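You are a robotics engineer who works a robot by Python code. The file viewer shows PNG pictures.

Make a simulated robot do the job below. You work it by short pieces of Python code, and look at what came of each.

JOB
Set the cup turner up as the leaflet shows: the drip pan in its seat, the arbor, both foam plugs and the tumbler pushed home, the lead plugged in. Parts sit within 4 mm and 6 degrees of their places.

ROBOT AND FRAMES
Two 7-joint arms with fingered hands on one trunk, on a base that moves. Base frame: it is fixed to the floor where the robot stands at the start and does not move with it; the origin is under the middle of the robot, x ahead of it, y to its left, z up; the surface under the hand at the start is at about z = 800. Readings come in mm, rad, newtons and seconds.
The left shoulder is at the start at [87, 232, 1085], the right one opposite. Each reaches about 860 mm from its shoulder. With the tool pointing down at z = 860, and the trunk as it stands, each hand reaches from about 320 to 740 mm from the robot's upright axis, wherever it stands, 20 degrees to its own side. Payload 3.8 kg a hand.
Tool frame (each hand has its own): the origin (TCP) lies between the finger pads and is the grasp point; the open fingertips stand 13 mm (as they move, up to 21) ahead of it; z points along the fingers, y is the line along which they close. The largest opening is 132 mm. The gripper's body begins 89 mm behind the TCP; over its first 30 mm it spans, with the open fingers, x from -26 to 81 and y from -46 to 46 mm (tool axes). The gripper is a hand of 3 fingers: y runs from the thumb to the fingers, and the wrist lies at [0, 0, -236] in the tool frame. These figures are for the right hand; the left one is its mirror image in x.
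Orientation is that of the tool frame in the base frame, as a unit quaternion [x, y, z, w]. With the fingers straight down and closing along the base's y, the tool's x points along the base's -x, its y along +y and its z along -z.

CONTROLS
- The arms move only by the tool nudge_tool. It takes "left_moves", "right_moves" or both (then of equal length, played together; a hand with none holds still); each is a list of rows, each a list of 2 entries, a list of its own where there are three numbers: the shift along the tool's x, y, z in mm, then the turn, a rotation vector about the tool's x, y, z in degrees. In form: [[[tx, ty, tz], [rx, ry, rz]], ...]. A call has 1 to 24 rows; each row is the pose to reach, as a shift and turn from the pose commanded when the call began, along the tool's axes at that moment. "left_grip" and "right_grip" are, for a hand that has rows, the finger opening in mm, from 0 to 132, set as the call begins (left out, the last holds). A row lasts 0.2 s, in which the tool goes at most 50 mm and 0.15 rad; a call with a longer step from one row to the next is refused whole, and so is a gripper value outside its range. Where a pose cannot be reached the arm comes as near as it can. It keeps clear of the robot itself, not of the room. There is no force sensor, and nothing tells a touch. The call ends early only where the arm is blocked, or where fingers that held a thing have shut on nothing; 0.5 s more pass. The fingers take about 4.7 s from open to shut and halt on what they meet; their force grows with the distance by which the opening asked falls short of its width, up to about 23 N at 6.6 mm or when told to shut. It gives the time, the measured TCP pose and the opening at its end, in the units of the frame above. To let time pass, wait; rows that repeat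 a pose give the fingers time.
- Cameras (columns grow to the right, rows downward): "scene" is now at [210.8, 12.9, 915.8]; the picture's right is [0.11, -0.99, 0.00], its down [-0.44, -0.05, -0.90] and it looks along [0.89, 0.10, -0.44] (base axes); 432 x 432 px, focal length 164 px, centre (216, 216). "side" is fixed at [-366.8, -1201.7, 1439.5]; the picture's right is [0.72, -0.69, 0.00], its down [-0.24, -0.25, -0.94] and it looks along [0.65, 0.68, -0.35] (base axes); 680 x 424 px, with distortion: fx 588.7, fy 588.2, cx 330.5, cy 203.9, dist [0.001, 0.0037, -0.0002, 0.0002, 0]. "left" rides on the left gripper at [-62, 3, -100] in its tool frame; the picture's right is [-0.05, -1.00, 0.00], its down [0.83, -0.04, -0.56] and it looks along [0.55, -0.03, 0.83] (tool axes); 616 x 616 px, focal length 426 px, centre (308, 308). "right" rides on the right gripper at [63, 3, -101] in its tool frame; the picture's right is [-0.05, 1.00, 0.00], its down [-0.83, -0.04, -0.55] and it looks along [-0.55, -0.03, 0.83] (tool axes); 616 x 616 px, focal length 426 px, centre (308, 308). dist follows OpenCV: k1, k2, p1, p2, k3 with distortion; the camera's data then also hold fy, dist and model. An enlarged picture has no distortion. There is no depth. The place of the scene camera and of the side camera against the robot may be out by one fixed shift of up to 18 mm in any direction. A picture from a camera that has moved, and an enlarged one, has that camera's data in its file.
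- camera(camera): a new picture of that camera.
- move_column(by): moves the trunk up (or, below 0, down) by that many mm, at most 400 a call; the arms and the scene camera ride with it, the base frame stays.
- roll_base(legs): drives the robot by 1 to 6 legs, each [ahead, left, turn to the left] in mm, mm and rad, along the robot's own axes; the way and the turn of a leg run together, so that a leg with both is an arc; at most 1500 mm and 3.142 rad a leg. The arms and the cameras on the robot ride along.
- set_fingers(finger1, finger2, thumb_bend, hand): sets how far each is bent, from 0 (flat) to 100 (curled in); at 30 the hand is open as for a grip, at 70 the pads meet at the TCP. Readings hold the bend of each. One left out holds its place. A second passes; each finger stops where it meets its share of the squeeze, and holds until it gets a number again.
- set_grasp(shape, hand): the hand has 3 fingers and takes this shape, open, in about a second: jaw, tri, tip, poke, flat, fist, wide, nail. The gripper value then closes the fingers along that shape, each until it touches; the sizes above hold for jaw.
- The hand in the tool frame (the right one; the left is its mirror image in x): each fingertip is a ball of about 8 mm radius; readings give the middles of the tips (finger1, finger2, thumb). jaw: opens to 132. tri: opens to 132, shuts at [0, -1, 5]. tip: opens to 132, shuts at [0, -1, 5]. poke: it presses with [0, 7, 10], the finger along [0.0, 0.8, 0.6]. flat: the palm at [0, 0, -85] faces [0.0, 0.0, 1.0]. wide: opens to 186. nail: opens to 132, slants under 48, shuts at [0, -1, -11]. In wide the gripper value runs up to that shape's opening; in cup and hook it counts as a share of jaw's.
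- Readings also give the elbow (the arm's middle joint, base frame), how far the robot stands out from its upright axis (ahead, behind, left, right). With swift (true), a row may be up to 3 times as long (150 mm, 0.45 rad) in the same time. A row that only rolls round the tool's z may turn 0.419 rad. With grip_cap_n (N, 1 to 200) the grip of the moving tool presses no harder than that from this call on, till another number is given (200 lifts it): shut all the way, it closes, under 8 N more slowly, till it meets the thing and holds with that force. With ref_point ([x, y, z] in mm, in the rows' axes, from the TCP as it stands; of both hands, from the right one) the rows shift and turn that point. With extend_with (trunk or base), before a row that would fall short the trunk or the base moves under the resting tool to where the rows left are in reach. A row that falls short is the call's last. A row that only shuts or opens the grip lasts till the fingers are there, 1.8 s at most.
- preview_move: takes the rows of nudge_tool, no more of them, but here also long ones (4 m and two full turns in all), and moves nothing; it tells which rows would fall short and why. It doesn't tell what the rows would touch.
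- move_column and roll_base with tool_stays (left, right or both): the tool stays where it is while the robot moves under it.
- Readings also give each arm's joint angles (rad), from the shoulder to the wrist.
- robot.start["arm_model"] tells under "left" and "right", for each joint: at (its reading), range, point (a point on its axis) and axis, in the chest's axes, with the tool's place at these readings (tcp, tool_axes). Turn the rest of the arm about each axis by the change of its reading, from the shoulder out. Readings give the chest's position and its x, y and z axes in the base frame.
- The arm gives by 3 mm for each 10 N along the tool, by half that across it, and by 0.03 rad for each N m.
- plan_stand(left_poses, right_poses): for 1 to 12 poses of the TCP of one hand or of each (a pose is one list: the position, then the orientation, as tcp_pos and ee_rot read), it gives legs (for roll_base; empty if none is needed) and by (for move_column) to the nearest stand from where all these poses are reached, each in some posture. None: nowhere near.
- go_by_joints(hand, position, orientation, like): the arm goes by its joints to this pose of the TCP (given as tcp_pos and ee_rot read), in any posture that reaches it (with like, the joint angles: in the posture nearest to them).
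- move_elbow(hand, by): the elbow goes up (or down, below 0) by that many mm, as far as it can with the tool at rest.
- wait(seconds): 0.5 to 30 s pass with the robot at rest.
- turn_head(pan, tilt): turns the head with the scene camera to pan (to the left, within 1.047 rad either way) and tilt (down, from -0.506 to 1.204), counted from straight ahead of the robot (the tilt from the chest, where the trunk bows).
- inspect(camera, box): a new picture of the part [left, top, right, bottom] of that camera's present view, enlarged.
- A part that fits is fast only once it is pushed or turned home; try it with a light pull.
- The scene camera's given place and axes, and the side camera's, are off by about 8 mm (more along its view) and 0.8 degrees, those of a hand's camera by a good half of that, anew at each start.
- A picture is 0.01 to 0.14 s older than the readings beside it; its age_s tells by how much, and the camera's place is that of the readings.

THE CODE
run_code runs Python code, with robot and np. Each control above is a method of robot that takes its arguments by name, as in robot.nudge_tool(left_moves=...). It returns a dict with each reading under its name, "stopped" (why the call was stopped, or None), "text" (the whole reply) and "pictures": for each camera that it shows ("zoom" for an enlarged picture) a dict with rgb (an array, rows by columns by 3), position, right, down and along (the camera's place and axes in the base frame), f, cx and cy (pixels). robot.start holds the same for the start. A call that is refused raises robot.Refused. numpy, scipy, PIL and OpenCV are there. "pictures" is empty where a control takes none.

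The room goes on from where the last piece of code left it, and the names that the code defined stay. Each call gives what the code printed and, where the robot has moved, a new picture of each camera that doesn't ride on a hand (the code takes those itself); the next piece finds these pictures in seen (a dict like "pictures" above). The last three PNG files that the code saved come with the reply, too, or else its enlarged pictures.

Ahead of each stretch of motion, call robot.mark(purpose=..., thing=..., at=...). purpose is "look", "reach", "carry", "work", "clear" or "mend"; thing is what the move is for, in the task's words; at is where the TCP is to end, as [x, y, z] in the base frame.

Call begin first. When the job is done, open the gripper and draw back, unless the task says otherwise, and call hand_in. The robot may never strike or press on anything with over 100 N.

Request:
begin()

```text
The code runs in /workdir/runs/start0.
clock: 0.0
left_tcp_pos: [291.4, 89.8, 1169.6]
left_ee_rot: [0.0, 1.0, 0.001, 0.0]
left_gripper_width: 131.9
left_shape: jaw
left_bend: [30.0, 30.0, 30.0]
left_fingertips: [[-11.6, 74.8, 4.3], [11.8, 74.1, 4.7], [0.3, -75.5, 3.8]]
left_joint angles: [2.503, 0.995, -0.843, 1.918, -0.742, 2.011, 0.246]
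left_elbow: [335.5, 349.3, 1259.5]
right_tcp_pos: [313.5, -200.0, 1121.8]
right_ee_rot: [0.001, 1.0, 0.0, 0.001]
right_gripper_width: 132.0
right_shape: jaw
right_bend: [30.0, 30.0, 30.0]
right_fingertips: [[11.6, 74.1, 5.1], [-11.3, 73.4, 4.9], [0.5, -75.5, 4.3]]
right_joint angles: [0.571, 2.56, 0.553, 1.99, -0.469, 1.573, 2.409]
right_elbow: [105.4, -409.9, 1331.6]
trunk travel left (down, up): [-370.0, 112.0]
robot x, y, heading: [3.5, -5.1, 0.005]
stands out: [408.0, 280.0, 419.0, 489.0]
chest position: [41.4, -0.7, 1069.5]
chest axes: [[0.8886, 0.0, -0.4586], [0.0, 1.0, 0.0], [0.4586, 0.0, 0.8886]]
head pan, tilt: [0.11, 0.454]
at 0 s; pictures: scene, side
```

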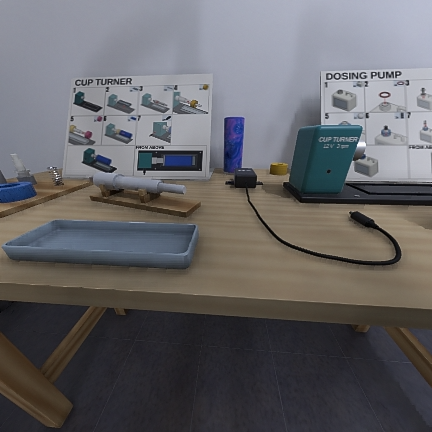

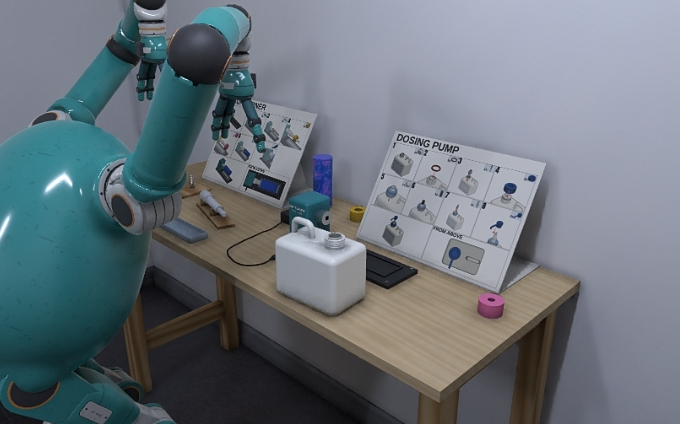

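```python
from PIL import Image
import json
def save(p,name):
    Image.fromarray(np.asarray(p['rgb']).astype(np.uint8)).save(name)
print(robot.start.keys())
print(robot.start['arm_model'])
r=robot.inspect(camera='scene',box=[60,60,220,190]); 
p=r['pictures']['zoom']; print({k:v for k,v in p.items() if k!='rgb'}, p['rgb'].shape)
save(p,'leaf.png')
for c in ['left','right']:
    r=robot.camera(camera=c); p=r['pictures'][c]; save(p,c+'.png'); print({k:v for k,v in p.items() if k!='rgb'})
```

```text
dict_keys(['stopped', 'text', 'clock', 'left_tcp_pos', 'left_ee_rot', 'left_gripper_width', 'left_shape', 'left_bend', 'left_fingertips', 'left_joint angles', 'left_elbow', 'right_tcp_pos', 'right_ee_rot', 'right_gripper_width', 'right_shape', 'right_bend', 'right_fingertips', 'right_joint angles', 'right_elbow', 'trunk travel left (down, up)', 'robot x, y, heading', 'stands out', 'chest position', 'chest axes', 'head pan, tilt', 'pictures', 'arm_model'])
{'left': {'at': [2.50367, 0.99571, -0.84212, 1.91829, -0.74264, 2.00992, 0.24557], 'range': [[-1.15192, 2.96706], [-0.40143, 2.56563], [-2.56563, 2.56563], [0.03491, 2.51327], [-2.86234, 2.86234], [-2.00713, 2.00713], [-3.00197, 3.00197]], 'point': [[20.0, 173.9, 0.0], [32.2, 232.0, 35.1], [76.4, 273.6, 110.4], [172.1, 347.7, 303.2], [145.1, 268.2, 357.0], [66.0, 90.6, 413.1], [91.2, 90.5, 364.2]], 'axis': [[0.0, -0.9553, -0.2955], [-0.8033, -0.176, 0.569], [-0.4572, -0.43, -0.7785], [0.8535, -0.4583, -0.2481], [0.3909, 0.8778, -0.2769], [0.8618, -0.2434, 0.445], [-0.4587, 0.0002, 0.8886]], 'slides': [False, False, False, False, False, False, False], 'tcp': [174.4, 90.5, 203.0], 'tool_axes': [[-0.8886, 0.0002, -0.4587], [0.0003, 1.0, -0.0001], [0.4587, -0.0002, -0.8886]]}, 'right': {'at': [0.57055, 2.55987, 0.55344, 1.98933,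 -0.46949, 1.57219, 2.40873], 'range': [[-1.15192, 2.96706], [-0.40143, 2.56563], [-2.56563, 2.56563], [0.03491, 2.51327], [-2.86234, 2.86234], [-2.00713, 2.00713], [-3.00197, 3.00197]], 'point': [[20.0, -173.9, 0.0], [31.0, -242.0, 3.1], [-2.2, -298.0, 74.6], [-65.0, -412.2, 261.2], [-11.8, -350.4, 318.5], [108.3, -200.0, 380.9], [133.6, -200.0, 332.1]], 'axis': [[0.0, -0.9553, 0.2955], [-0.8416, -0.1596, -0.516], [-0.3435, -0.5792, 0.7393], [-0.797, 0.5962, 0.0968], [0.5936, 0.7434, 0.3084], [-0.6601, 0.6689, -0.3418], [0.4595, -0.0004, -0.8882]], 'slides': [False, False, False, False, False, False, False], 'tcp': [216.9, -200.1, 171.0], 'tool_axes': [[-0.8882, -0.0002, -0.4595], [0.0, 1.0, -0.0005], [0.4595, -0.0004, -0.8882]]}}
{'position': array([210.8,  12.9, 915.8]), 'right': array([ 0.1098, -0.994 ,  0.    ]), 'down': array([-0.4353, -0.0481, -0.899 ]), 'along': array([ 0.8936,  0.0987, -0.4379]), 'f': 443.3, 'cx': 421.2, 'cy': 461.7, 'age_s': 0.13} (432, 432, 3)
{'position': array([ 354. ,   91.9, 1269.4]), 'right': array([ 5.200e-02, -9.987e-01, -1.000e-04]), 'down': array([-0.8304, -0.0433,  0.5555]), 'along': array([-0.5547, -0.0287, -0.8315]), 'f': 425.8, 'cx': 308.0, 'cy': 308.0, 'age_s': 0.127}
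{'position': array([ 251.9, -196.7, 1220.7]), 'right': array([ 0.0515,  0.9987, -0.0014]), 'down': array([ 0.8299, -0.0421,  0.5563]), 'along': array([ 0.5556, -0.0299, -0.831 ]), 'f': 425.8, 'cx': 308.0, 'cy': 308.0, 'age_s': 0.119}
at 0 s; pictures: leaf.png, left.png, right.png
```

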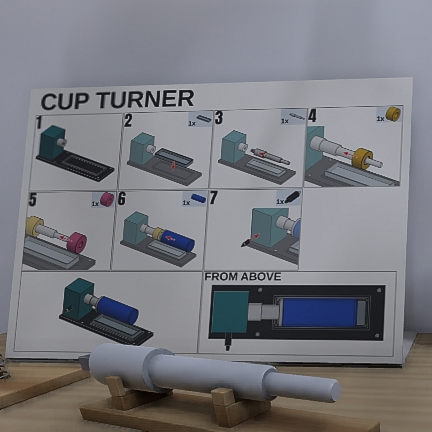

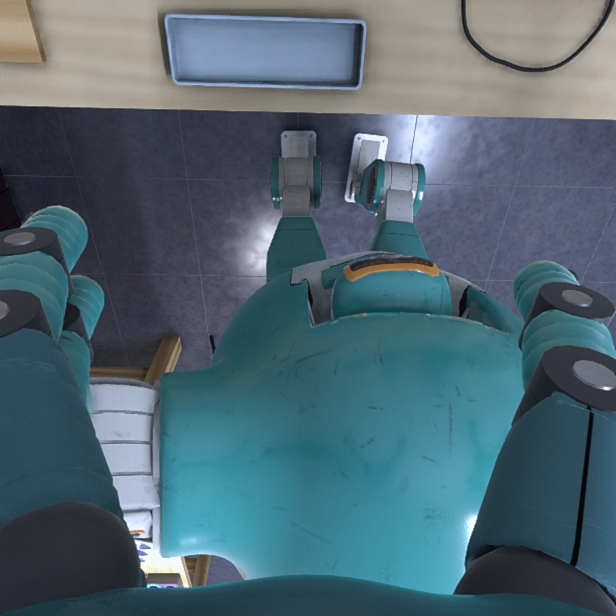

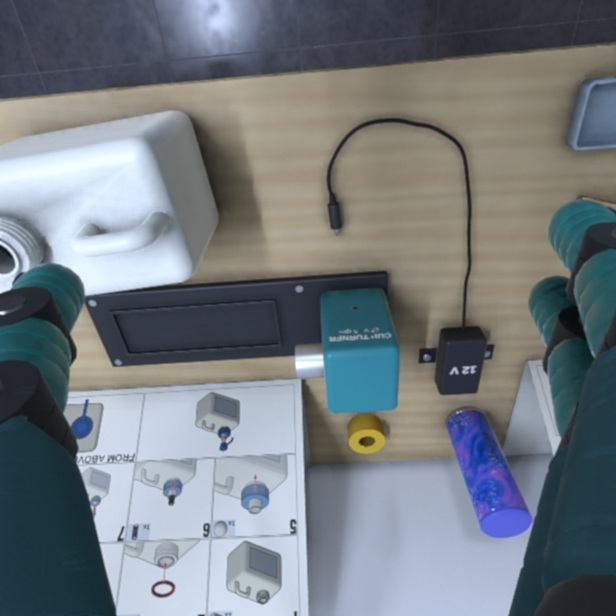

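```python
def zoom(cam,box,name=None,scale=2):
    r=robot.inspect(camera=cam,box=box); p=r['pictures']['zoom']
    if name:
        im=Image.fromarray(np.asarray(p['rgb']).astype(np.uint8))
        im=im.resize((int(im.width*scale),int(im.height*scale)),Image.LANCZOS); im.save(name)
    return p
zoom('scene',[66,82,140,156],'l1.png');zoom('scene',[136,78,214,156],'l2.png');zoom('scene',[130,120,214,204],'l3.png');
```

```text
at 0 s; pictures: l1.png, l2.png, l3.png
```

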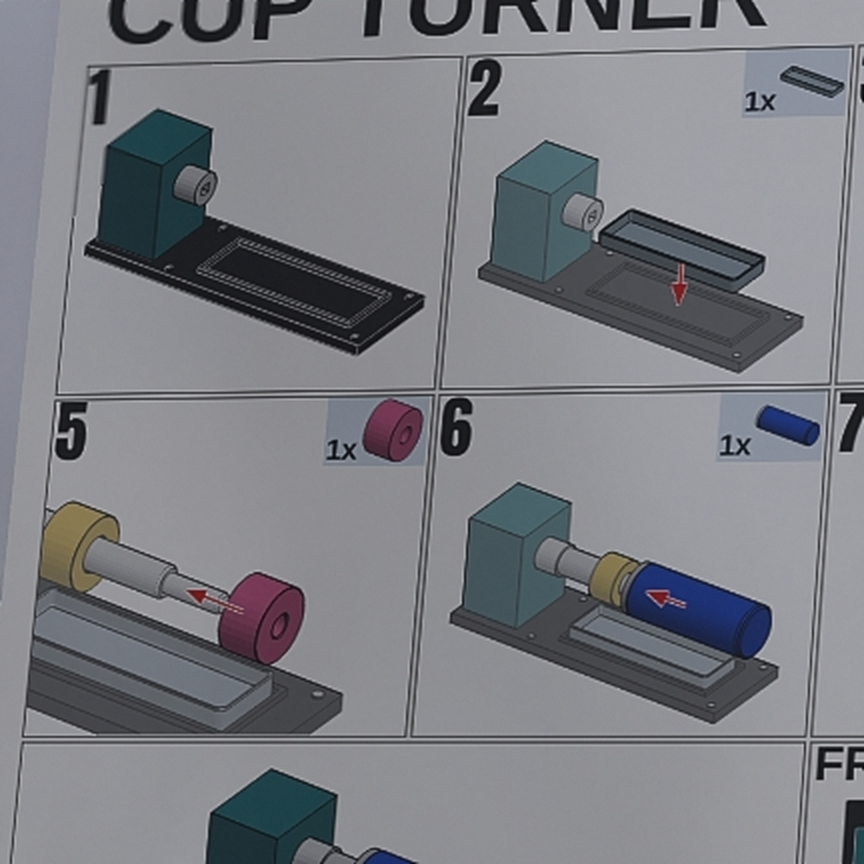

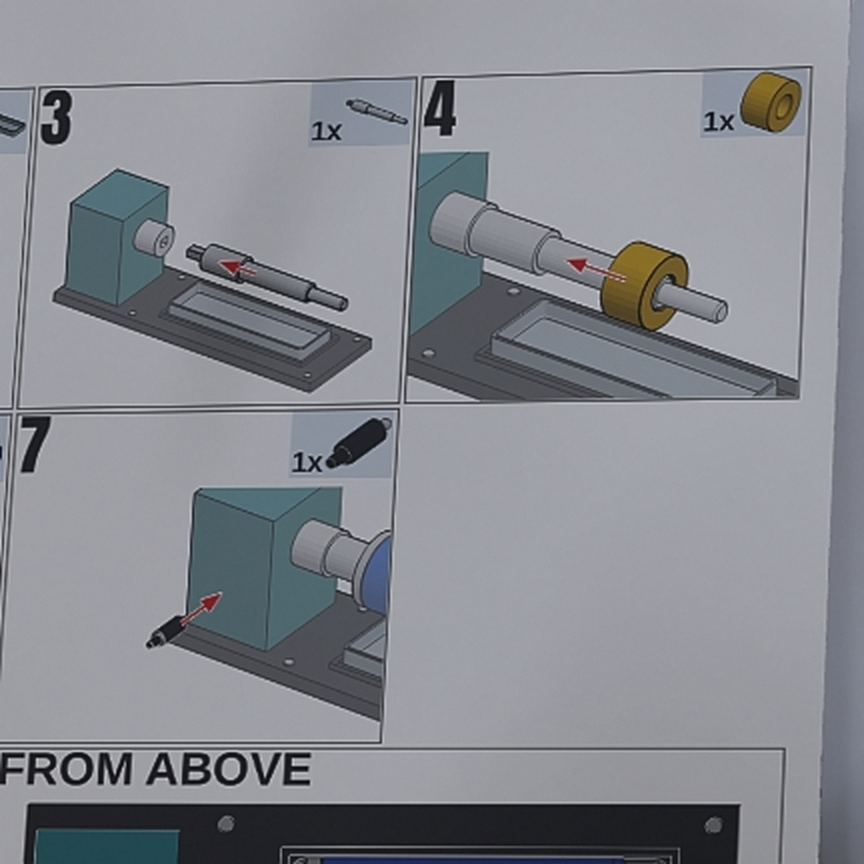

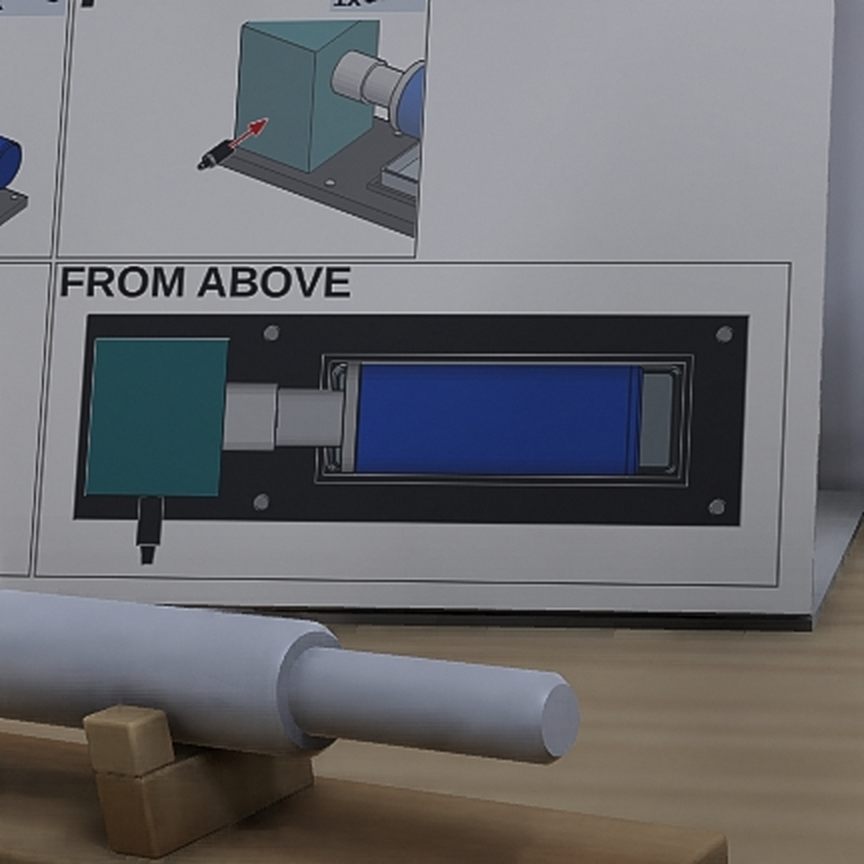

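```python
Z={}
Z['arb']=zoom('scene',[82,140,202,240],'l1.png');
Z['lcoup']=zoom('scene',[70,85,100,115],'l2.png');
Z['lcoup2']=zoom('scene',[138,85,172,115],'l3.png');
```

```text
at 0 s; pictures: l1.png, l2.png, l3.png
```

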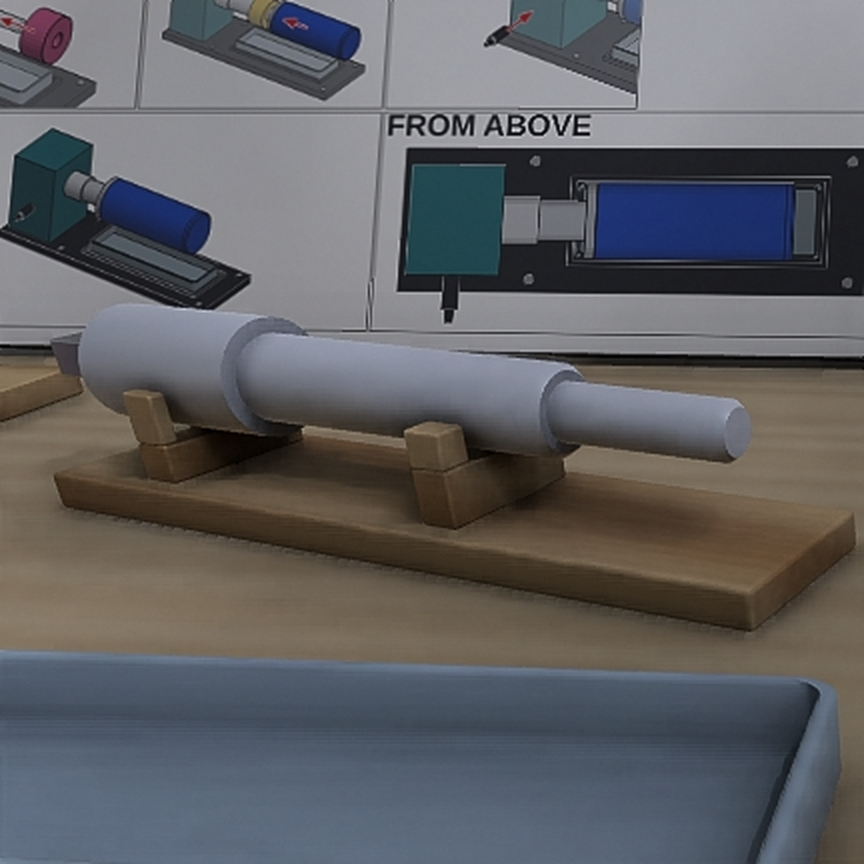

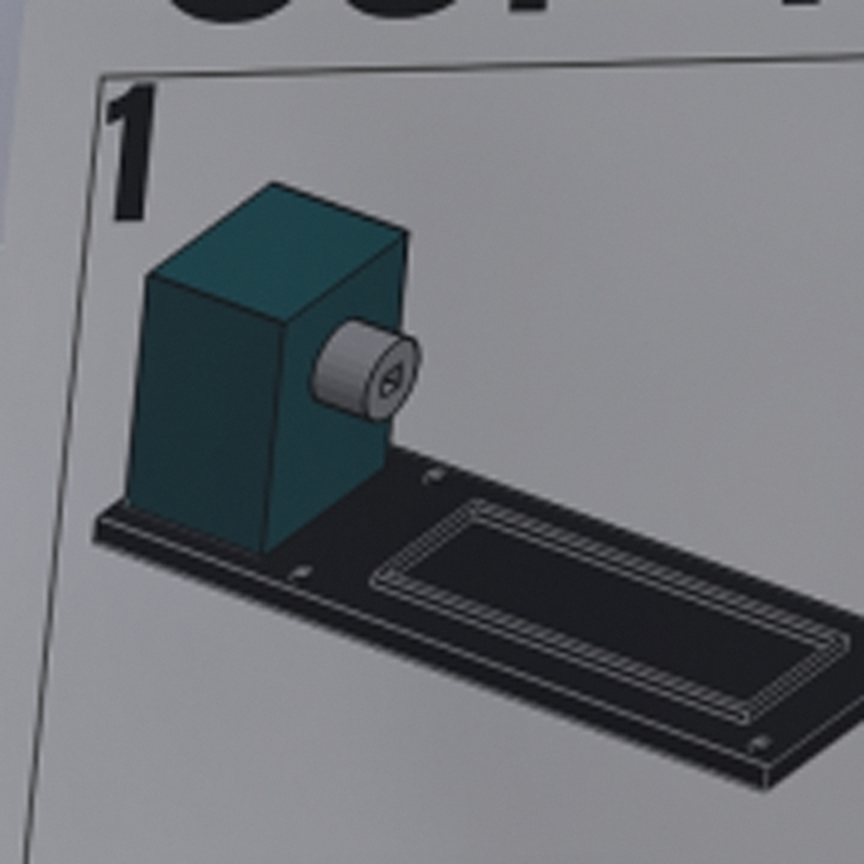

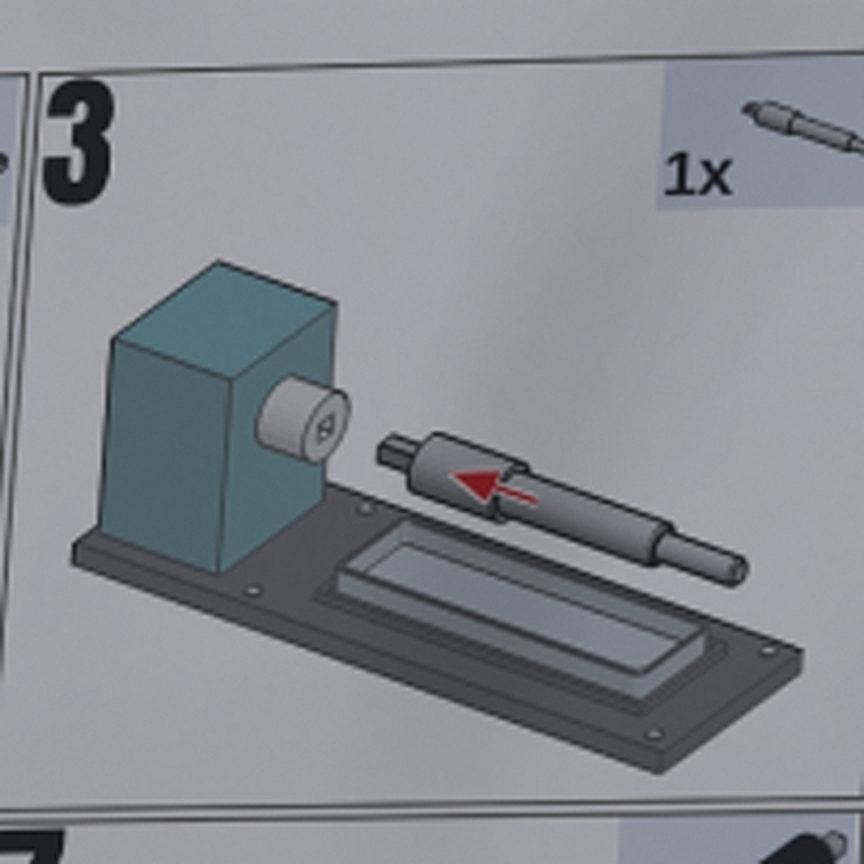

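```python
Z['s1']=zoom('side',[150,140,330,270],'l1.png',1.5);
Z['s2']=zoom('side',[260,140,440,320],'l2.png',1.5);
Z['s3']=zoom('side',[340,210,560,350],'l3.png',1.5);
print(Z['s1']['rgb'].shape,Z['s2']['rgb'].shape)
```

```text
(423, 680, 3) (423, 680, 3)
at 0 s; pictures: l1.png, l2.png, l3.png
```

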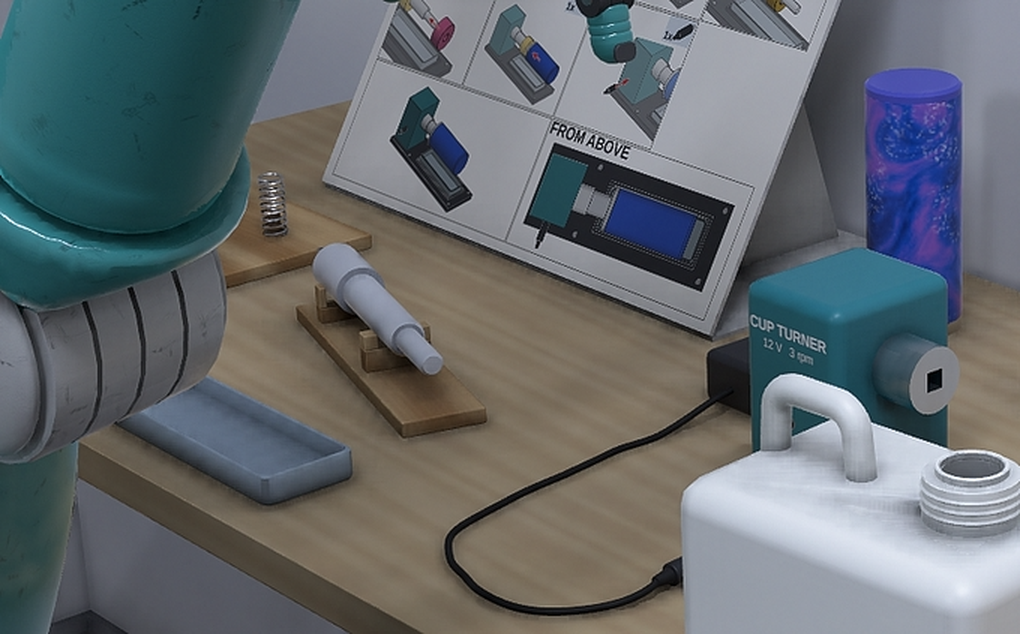

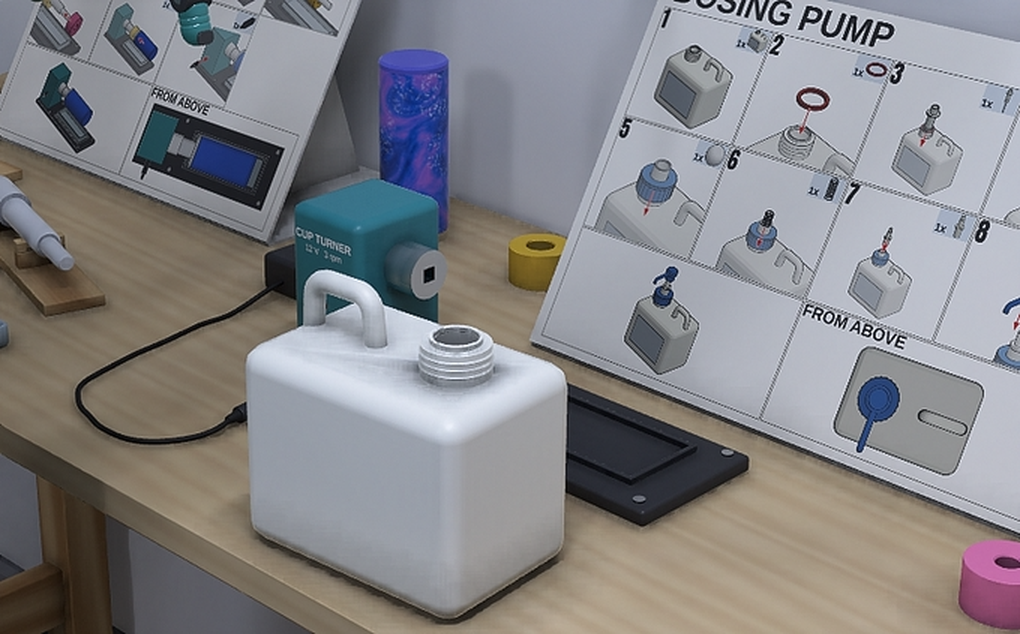

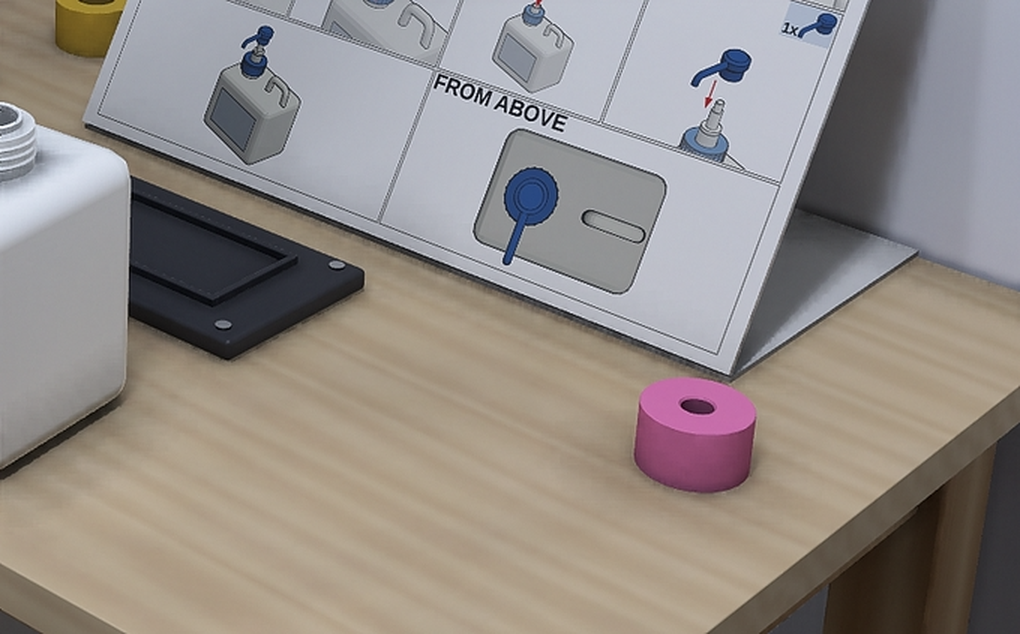

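```python
from PIL import ImageDraw
from scipy.spatial.transform import Rotation as Rot, Slerp
import cv2, pickle
np.set_printoptions(precision=2,suppress=True,linewidth=150)
def ray(p,u,v):
    d=np.array(p['along'])+np.array(p['right'])*(u-p['cx'])/p['f']+np.array(p['down'])*(v-p['cy'])/p.get('fy',p['f'])
    return np.array(p['position'],float), d/np.linalg.norm(d)
def onz(p,u,v,z):
    o,d=ray(p,u,v); return o+d*(z-o[2])/d[2]
def onplane(p,u,v,P,n):
    o,d=ray(p,u,v); return o+d*((np.array(P)-o)@n)/(d@n)
def proj(p,X):
    X=np.array(X,float)-np.array(p['position']); z=X@np.array(p['along'])
    return np.stack([p['cx']+p['f']*(X@np.array(p['right']))/z, p['cy']+p.get('fy',p['f'])*(X@np.array(p['down']))/z],-1)
def tri(*obs):
    A=np.zeros((3,3));b=np.zeros(3);R=[]
    for p,u,v in obs:
        o,d=ray(p,u,v);M=np.eye(3)-np.outer(d,d);A+=M;b+=M@o;R.append((o,M))
    X=np.linalg.solve(A,b)
    return X,[round(float(np.linalg.norm(M@(X-o))),1) for o,M in R]
def scaled(p,s):
    q=dict(p); im=Image.fromarray(np.asarray(p['rgb']).astype(np.uint8)); 
    q['rgb']=np.asarray(im.resize((int(round(im.width*s)),int(round(im.height*s))),Image.LANCZOS))
    q['f']=p['f']*s; q['cx']=p['cx']*s; q['cy']=p['cy']*s
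    if 'fy' in p: q['fy']=p['fy']*s
    return q
def zoom(cam,box,name=None,scale=1.5):
    r=robot.inspect(camera=cam,box=[float(b) for b in box]); p=scaled(r['pictures']['zoom'],scale); p['cam']=cam
    p['state']={k:v for k,v in r.items() if k not in('pictures','text')}
    if name: save(p,name)
    return p
Z['r_base']=zoom('right',[70,170,410,510],'l1.png')
Z['r_mot']=zoom('right',[280,260,460,460],'l2.png')
Z['r_tum']=zoom('right',[340,350,560,560],'l3.png')
print(Z['r_base']['state'])
print({k:v for k,v in Z['r_base'].items() if k not in('rgb','state')})
```

```text
{'stopped': None, '1.81 times; it has an f, cx and cy of its own': ''}
{'position': array([ 251.9, -196.7, 1220.7]), 'right': array([ 0.05,  1.  , -0.  ]), 'down': array([ 0.83, -0.04,  0.56]), 'along': array([ 0.56, -0.03, -0.83]), 'f': 1157.1, 'cx': 646.8, 'cy': 375.0, 'age_s': 0.119, 'cam': 'right'}
at 0 s; pictures: l1.png, l2.png, l3.png
```

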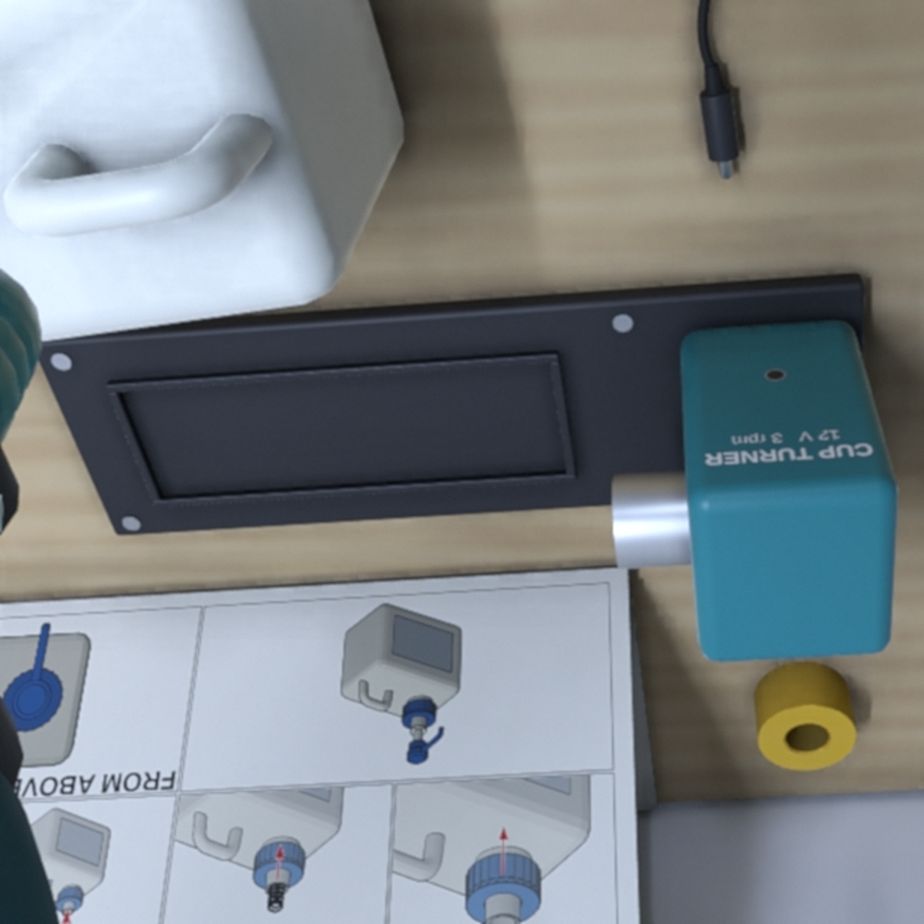

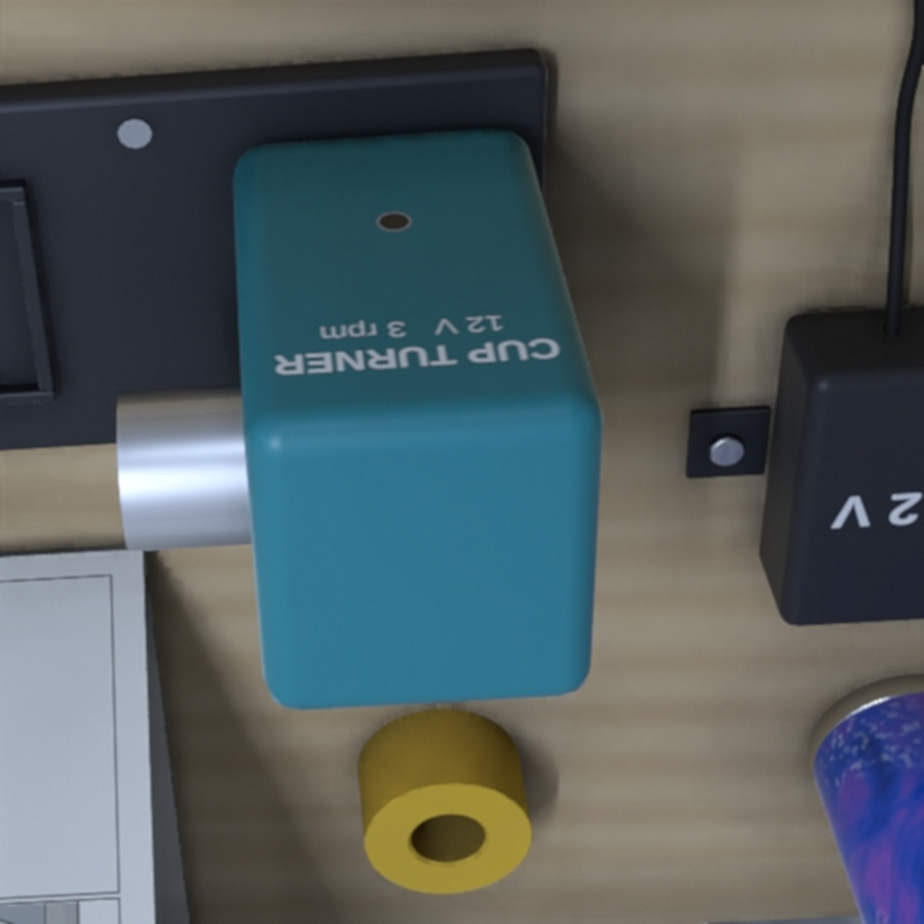

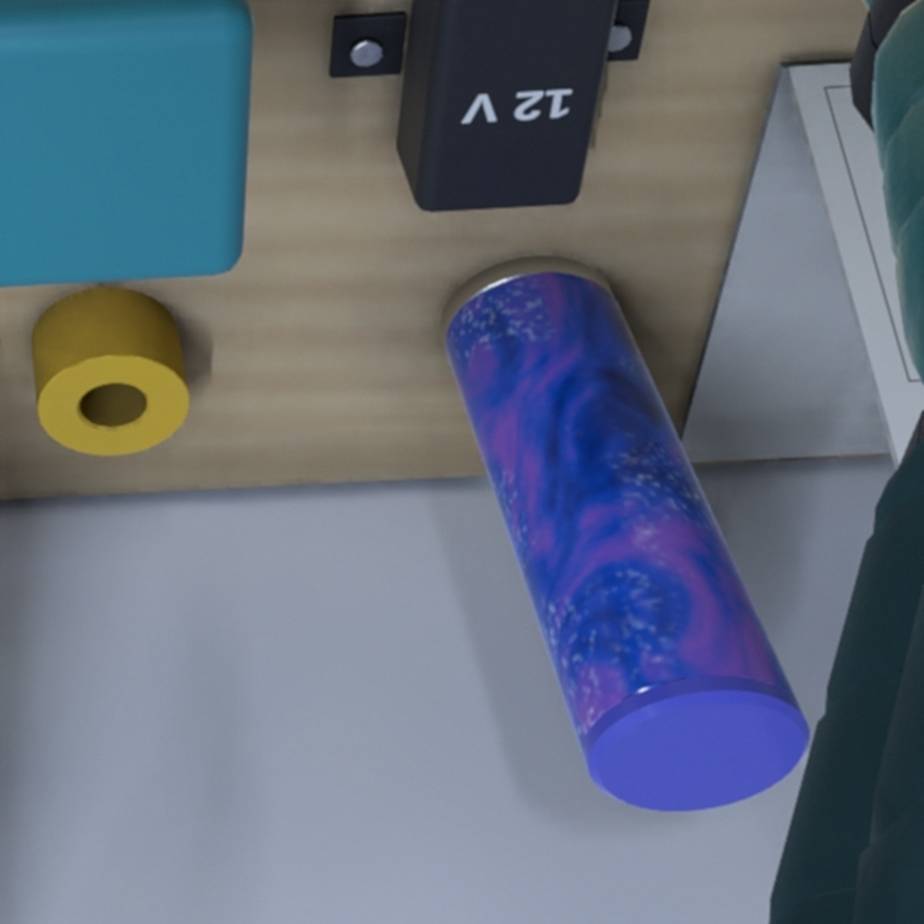

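```python
Z['c_mot']=zoom('scene',[275,110,395,230],'l1.png',2)
Z['c_tum']=zoom('scene',[205,105,300,200],'l2.png',2)
Z['c_pan']=zoom('scene',[0,130,210,340],'l3.png',2)
```

```text
at 0 s; pictures: l1.png, l2.png, l3.png
```

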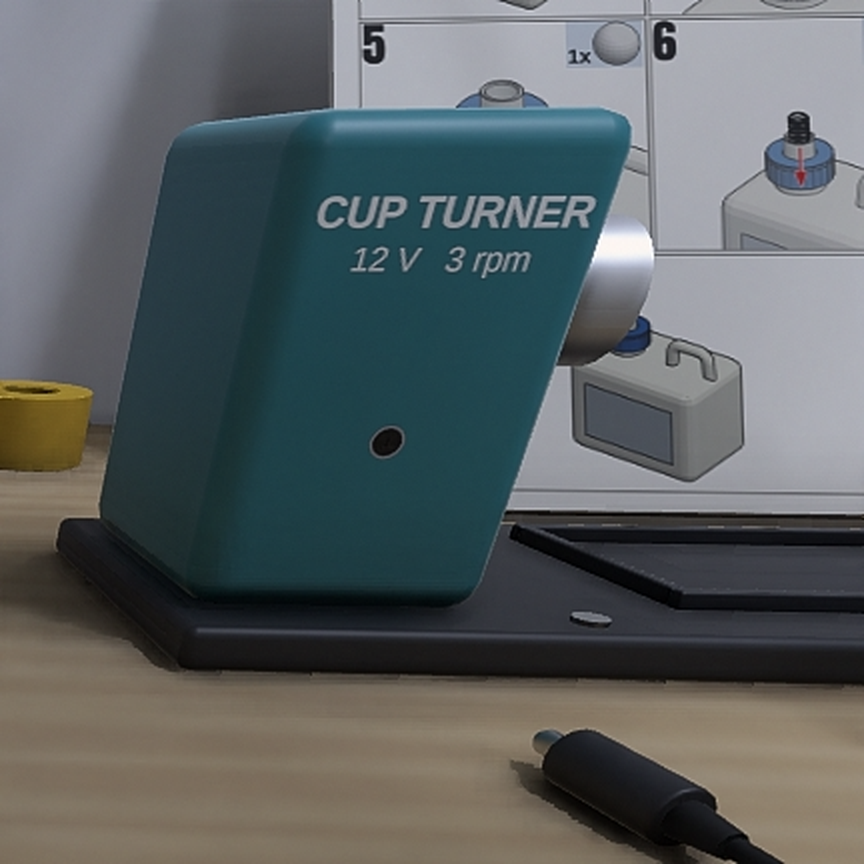

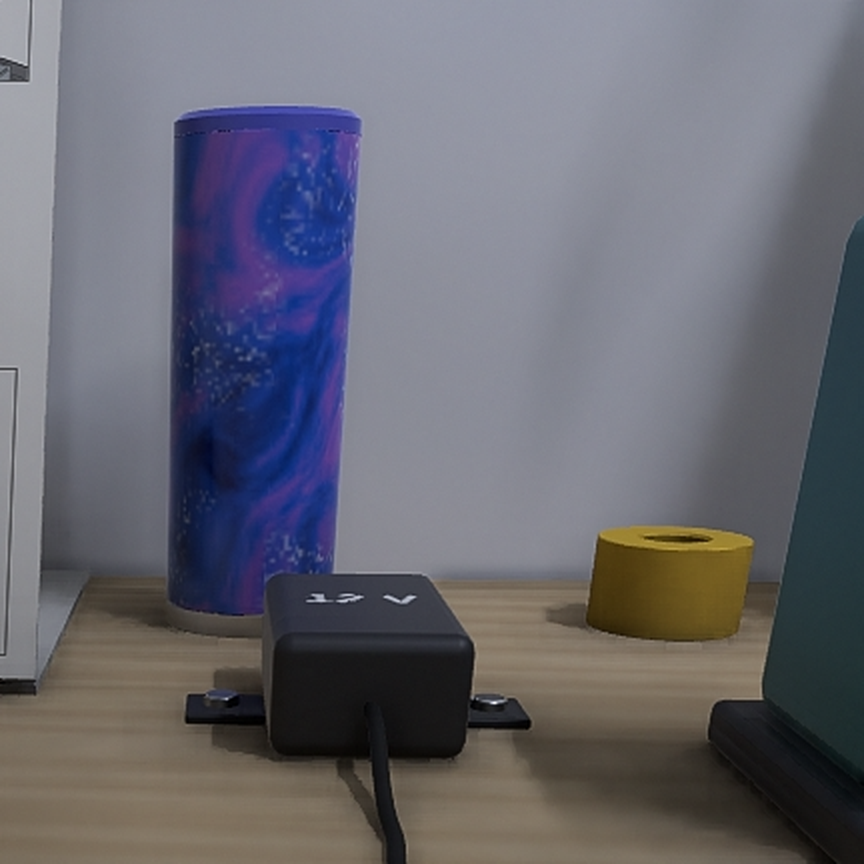

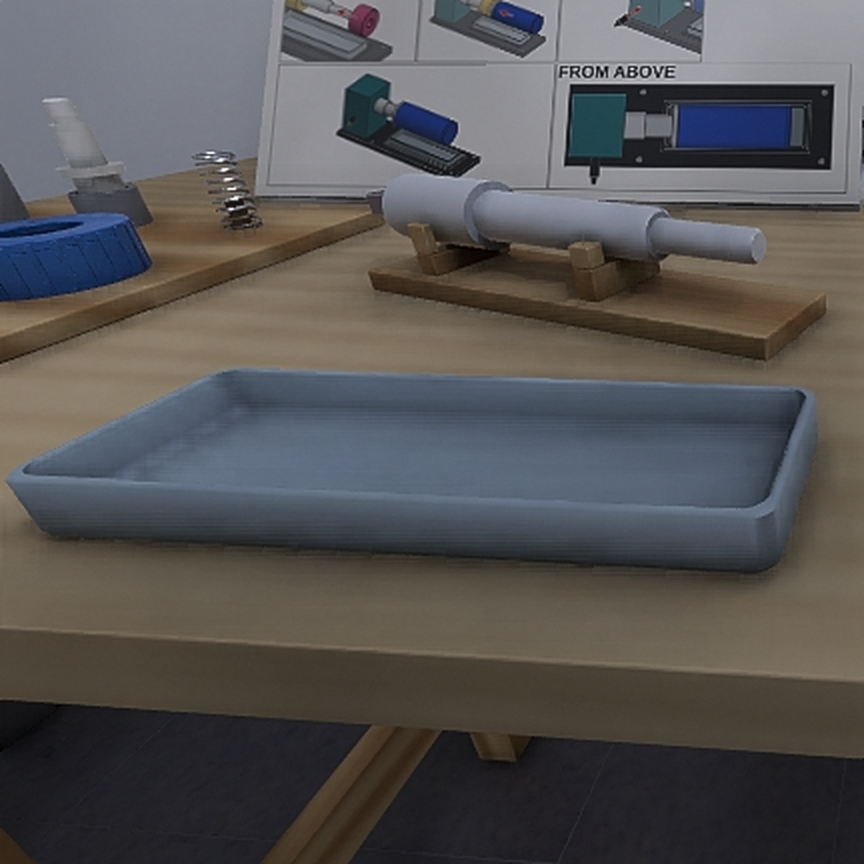

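```python
Z['s_mot']=zoom('side',[275,170,385,239],'l1.png',1.5)
Z['s_seat']=zoom('side',[335,235,445,304],'l2.png',1.5)
Z['l_pan']=zoom('left',[150,0,390,240],'l3.png',1.5)
```

```text
at 0 s; pictures: l1.png, l2.png, l3.png
```

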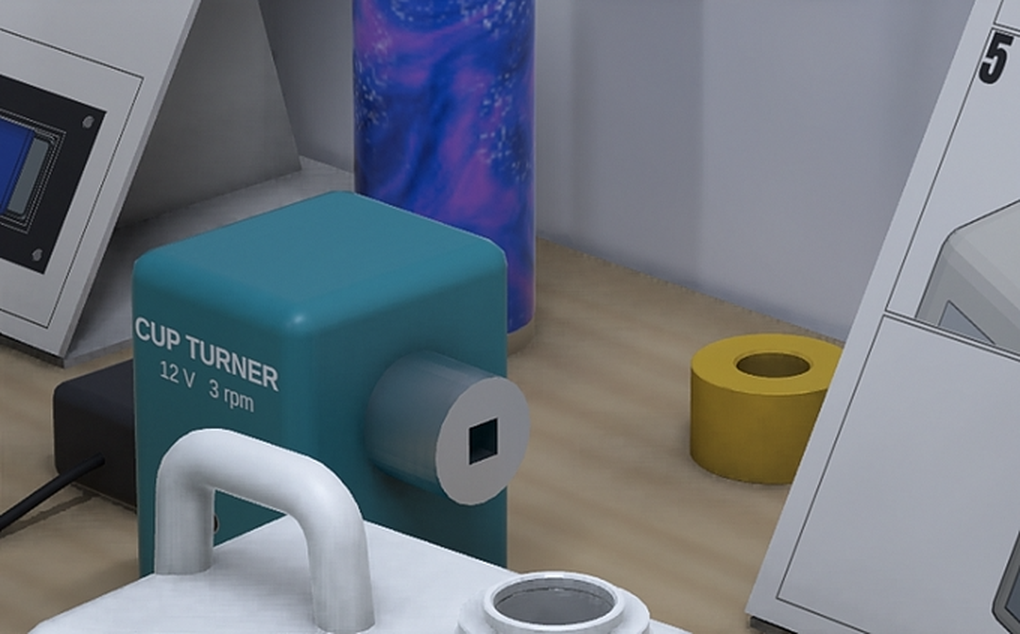

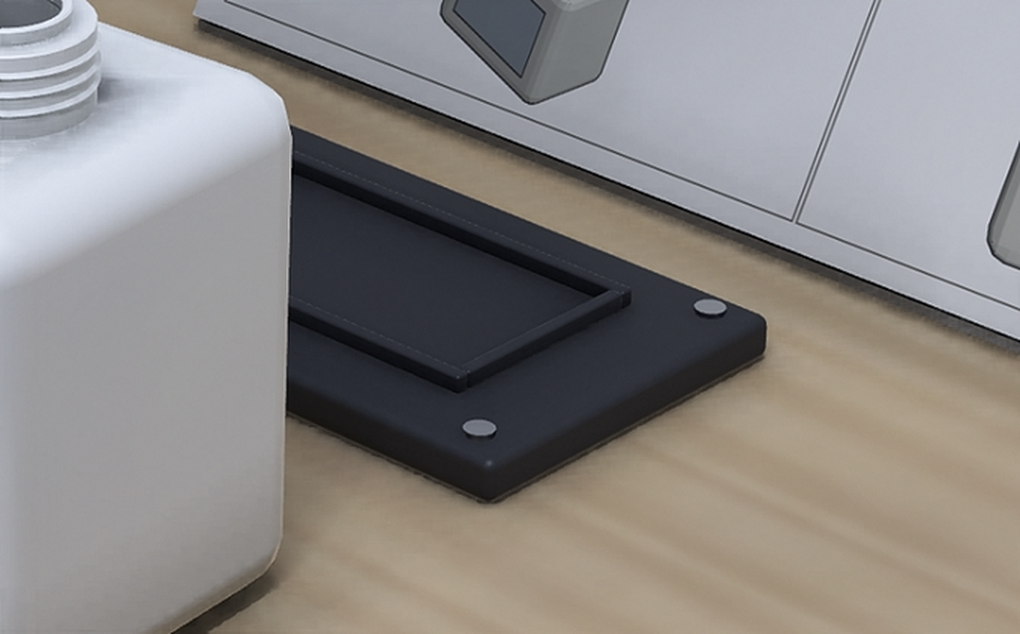

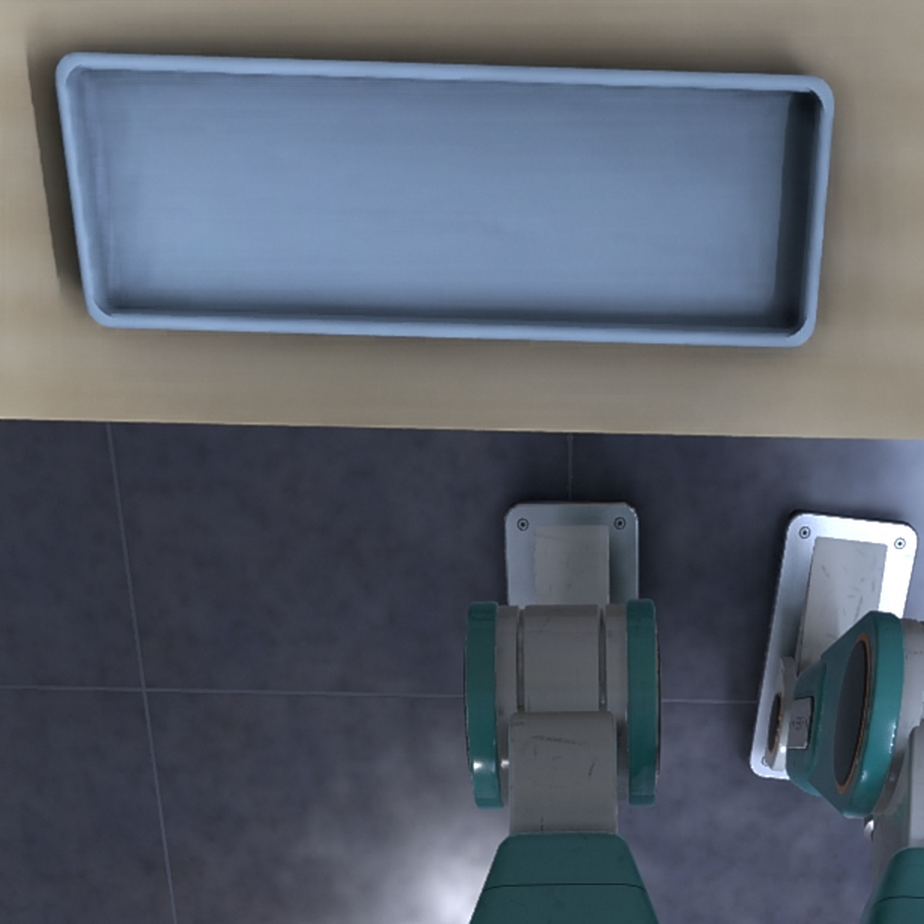

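```python
print('jack',tri((Z['r_mot'],394,221),(Z['c_mot'],387,441)))
print('screw1',tri((Z['r_mot'],135,134),(Z['c_mot'],591,617)))
print('screw2',tri((Z['r_base'],61,362),(Z['s_seat'],479.5,427)))
print('screw3',tri((Z['r_base'],131,523.5),(Z['s_seat'],710,306.5)))
print('ps screw',tri((Z['r_mot'],727,451),(Z['c_tum'],490,699)))
print('yellow top',tri((Z['r_mot'],447.5,837),(Z['c_tum'],677,538),(Z['s_mot'],772.5,364)))
print('yellow top',tri((Z['r_mot'],447.5,837),(Z['s_mot'],772.5,364)))
print('yellow top',tri((Z['r_mot'],447.5,837),(Z['c_tum'],677,538)))
print('plug tip',tri((Z['r_base'],727,177),(Z['c_mot'],541,740)))
s2=scaled(Z['s2'],1.5); s1=scaled(Z['s1'],1.5); s3=scaled(Z['s3'],1.5); ca=scaled(Z['arb'],2)
print('tumbler top',tri((Z['r_tum'],699,750),(s2,413,59)))
print('coupling',tri((Z['r_mot'],121,472),(Z['s_mot'],483,441)))
print('arbor tip',tri((ca,738,431),(s1,432,364)))
print('board corner',tri((ca,752,594),(s1,404,423)),tri((ca,855,512),(s1,486,407)),tri((ca,53,474),(s1,297,308)))
print('pan corners',tri((Z['l_pan'],810,343),(Z['c_pan'],772,515),(s1,268,480)),tri((Z['l_pan'],828,81),(Z['c_pan'],812,388),(s1,352,448)))
print(tri((Z['l_pan'],62,58),(Z['c_pan'],228,369)),tri((Z['l_pan'],94,322),(Z['c_pan'],8,479)))
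for z in (815,820):
  print([onz(Z['l_pan'],u,v,z) for u,v in [(54,52),(836,75),(814,348),(89,327)]])
print('pink',onz(s3,697,405,835), onz(s3,693,462,800))
print('edge',onz(Z['l_pan'],0,419,800),onz(Z['l_pan'],900,438,800))
print('back edge',onz(Z['r_tum'],0,500,800),onz(Z['r_tum'],480,477,800))
```

```text
jack (array([ 504.54, -152.47,  858.43]), [10.9, 10.9])
screw1 (array([ 504.91, -211.75,  817.62]), [11.3, 11.3])
screw2 (array([ 506.64, -455.51,  824.66]), [7.7, 7.7])
screw3 (array([ 595.97, -453.56,  823.9 ]), [7.9, 7.9])
ps screw (array([615.24, -55.84, 810.37]), [9.7, 9.7])
yellow top (array([ 755.81, -132.75,  834.19]), [14.3, 8.8, 8.8])
yellow top (array([ 742.82, -143.01,  840.44]), [9.7, 9.7])
yellow top (array([ 745.17, -131.19,  833.78]), [10.6, 10.6])
plug tip (array([ 445.46, -168.27,  809.9 ]), [10.9, 10.9])
tumbler top (array([743.1 ,   2.89, 962.01]), [10.3, 10.3])
coupling (array([ 543.3 , -226.52,  896.99]), [8.3, 8.3])
arbor tip (array([462.38,  92.91, 839.75]), [2.7, 2.7])
board corner (array([434.94,  83.97, 813.36]), [3.6, 3.6]) (array([481.56,  70.77, 814.33]), [3.0, 3.0]) (array([507.21, 312.98, 804.27]), [1.2, 1.2])
pan corners (array([313.04,  41.45, 832.04]), [6.5, 5.6, 10.1]) (array([365.42,  44.32, 831.88]), [7.1, 6.3, 10.7])
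(array([354.35, 212.  , 830.87]), [0.8, 0.8]) (array([303.89, 210.58, 830.6 ]), [2.3, 2.3])
[array([354.77, 218.59, 815.  ]), array([359.72,  39.94, 815.  ]), array([303.57,  38.16, 815.  ]), array([298.89, 217.53, 815.  ])]
[array([354.76, 217.19, 820.  ]), array([359.66,  40.51, 820.  ]), array([304.13,  38.75, 820.  ]), array([299.5 , 216.15, 820.  ])]
pink [ 600.59 -662.86  835.  ] [ 609.78 -658.84  800.  ]
edge [274.18 247.67 800.  ] [281.9   11.12 800.  ]
back edge [ 831.16 -176.76  800.  ] [826.38   1.03 800.  ]
at 0 s; pictures: none, as the robot has not moved
```

```python
from scipy.optimize import least_squares
AM=robot.start['arm_model']
S={k:v for k,v in robot.start.items() if k not in('pictures','arm_model')}
def fk_chest(h,q):
    m=AM[h]; R=np.eye(3); t=np.zeros(3); pts=[]
    for i in range(7):
        a=np.array(m['axis'][i]); a=a/np.linalg.norm(a); p=np.array(m['point'][i])
        pts.append(R@p+t)
        Ri=Rot.from_rotvec(a*(q[i]-m['at'][i])).as_matrix()
        t=R@(p-Ri@p)+t; R=R@Ri
    return R@np.array(m['tcp'])+t, R@np.array(m['tool_axes']).T, np.array(pts)
def chest(S,shift=(0,0,0)):
    return np.array(S['chest position'])+shift, np.array(S['chest axes']).T
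def fk(h,q,ch):
    p,R,pts=fk_chest(h,q); return ch[1]@p+ch[0], ch[1]@R, pts@ch[1].T+ch[0]
ch0=chest(S)
print(fk('right',S['right_joint angles'],ch0))
def ik(h,P,R,ch,q0,w=0.5):
    rg=np.array(AM[h]['range'])
    def f(q):
        p,Rr,_=fk(h,q,ch)
        return np.r_[p-P,300*Rot.from_matrix(Rr@R.T).as_rotvec(),w*(q-q0)]
    s=least_squares(f,np.clip(q0,rg[:,0]+.01,rg[:,1]-.01),bounds=(rg[:,0],rg[:,1]),max_nfev=60)
    return s.x,np.linalg.norm(s.fun[:6])
def frame(y,z):
    z=np.array(z,float);z/=np.linalg.norm(z);y=np.array(y,float);y=y-z*(y@z);y/=np.linalg.norm(y)
    return np.stack([np.cross(y,z),y,z],1)
sd=lambda a:np.sin(np.radians(a)); cd=lambda a:np.cos(np.radians(a))
def explore(name,P,R,shift=(0,0,0),n=10,h='right'):
    rg=np.array(AM[h]['range']); rng=np.random.default_rng(0); out=[]
    ch=chest(S,shift)
    for i in range(n):
        q0=np.array(S[h+'_joint angles']) if i==0 else rg[:,0]+rng.random(7)*(rg[:,1]-rg[:,0])
        q,e=ik(h,np.array(P,float),R,ch,q0)
        if e<2: out.append((min(np.min(q-rg[:,0]),np.min(rg[:,1]-q)),i,q,fk(h,q,ch)[2][3]))
    print(name,shift,len(out))
    for o in [o for o in out if o[1]==0]+sorted(out,key=lambda o:-o[0])[:2]: print('   m=%.2f'%o[0],o[1],o[2],'elbow',o[3].round())
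import time;t0=time.time()
explore('pan A',[330,128,815],frame([1,0,0],[0,0,-1]))
explore('pan B',[330,128,815],frame([-1,0,0],[0,0,-1]))
explore('seat A',[550,-345,830],frame([1,0,0],[0,0,-1]))
explore('seat B',[550,-345,830],frame([-1,0,0],[0,0,-1]))
explore('arbor A',[495,200,835],frame([1,-.3,0],[0,0,-1]))
explore('arbor B',[495,200,835],frame([-1,.3,0],[0,0,-1]))
print(time.time()-t0)
```

```text
(array([ 312.2 , -200.95, 1121.85]), array([[-1., -0., -0.],
       [ 0.,  1., -0.],
       [ 0., -0., -1.]]), array([[  59.17, -174.6 , 1060.33],
       [  70.38, -242.7 , 1058.04],
       [  73.64, -298.69, 1136.8 ],
       [ 103.34, -412.88, 1331.43],
       [ 176.89, -351.07, 1357.9 ],
       [ 312.22, -200.66, 1358.17],
       [ 312.26, -200.7 , 1303.2 ]]))
pan A (0, 0, 0) 3
   m=0.51 8 [ 2.46  0.3  -1.76  1.78 -1.25  1.05 -1.29] elbow [ 376. -133. 1191.]
   m=0.39 7 [ 1.96  0.28 -1.28  1.78 -1.67  1.61 -1.23] elbow [ 402. -162. 1041.]
pan B (0, 0, 0) 3
   m=0.27 5 [ 1.85  0.24 -1.18  1.78 -1.76  1.74  1.89] elbow [ 396. -160. 1007.]
   m=0.00 1 [ 2.97  0.04 -2.25  1.76 -0.34  0.58  1.24] elbow [ 260.  -44. 1286.]
seat A (0, 0, 0) 6
   m=0.43 8 [ 2.06  1.41 -1.74  1.6  -1.33  1.28 -2.57] elbow [ 293. -477. 1144.]
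   m=0.37 3 [ 2.26 -0.03  2.03  1.59 -1.66 -1.42 -1.07] elbow [ 382. -101. 1108.]
seat B (0, 0, 0) 5
   m=0.00 0 [-0.68  2.57  0.77  1.41 -0.93  1.07  0.37] elbow [ 290. -419. 1195.]
   m=0.26 6 [ 1.35  1.24 -0.65  1.58 -1.73  1.75  0.59] elbow [ 290. -484. 1018.]
   m=0.20 9 [ 1.3   1.19 -0.55  1.58  1.35 -1.81 -2.56] elbow [ 291. -480. 1002.]
arbor A (0, 0, 0) 3
   m=0.42 8 [ 2.19  0.02 -1.42  0.79 -1.45  1.5  -1.62] elbow [ 367.  -70. 1088.]
   m=0.38 7 [ 2.08 -0.01 -1.17  0.79 -1.72  1.62 -1.63] elbow [ 366.  -70. 1060.]
arbor B (0, 0, 0) 3
   m=0.26 5 [ 1.97 -0.08 -0.9   0.78 -2.03  1.75  1.47] elbow [ 359.  -63. 1031.]
   m=0.12 9 [ 1.87 -0.19 -0.54  0.77  0.7  -1.88 -1.78] elbow [ 340.  -46. 1002.]
2.978849172592163
at 0 s; pictures: none, as the robot has not moved
```

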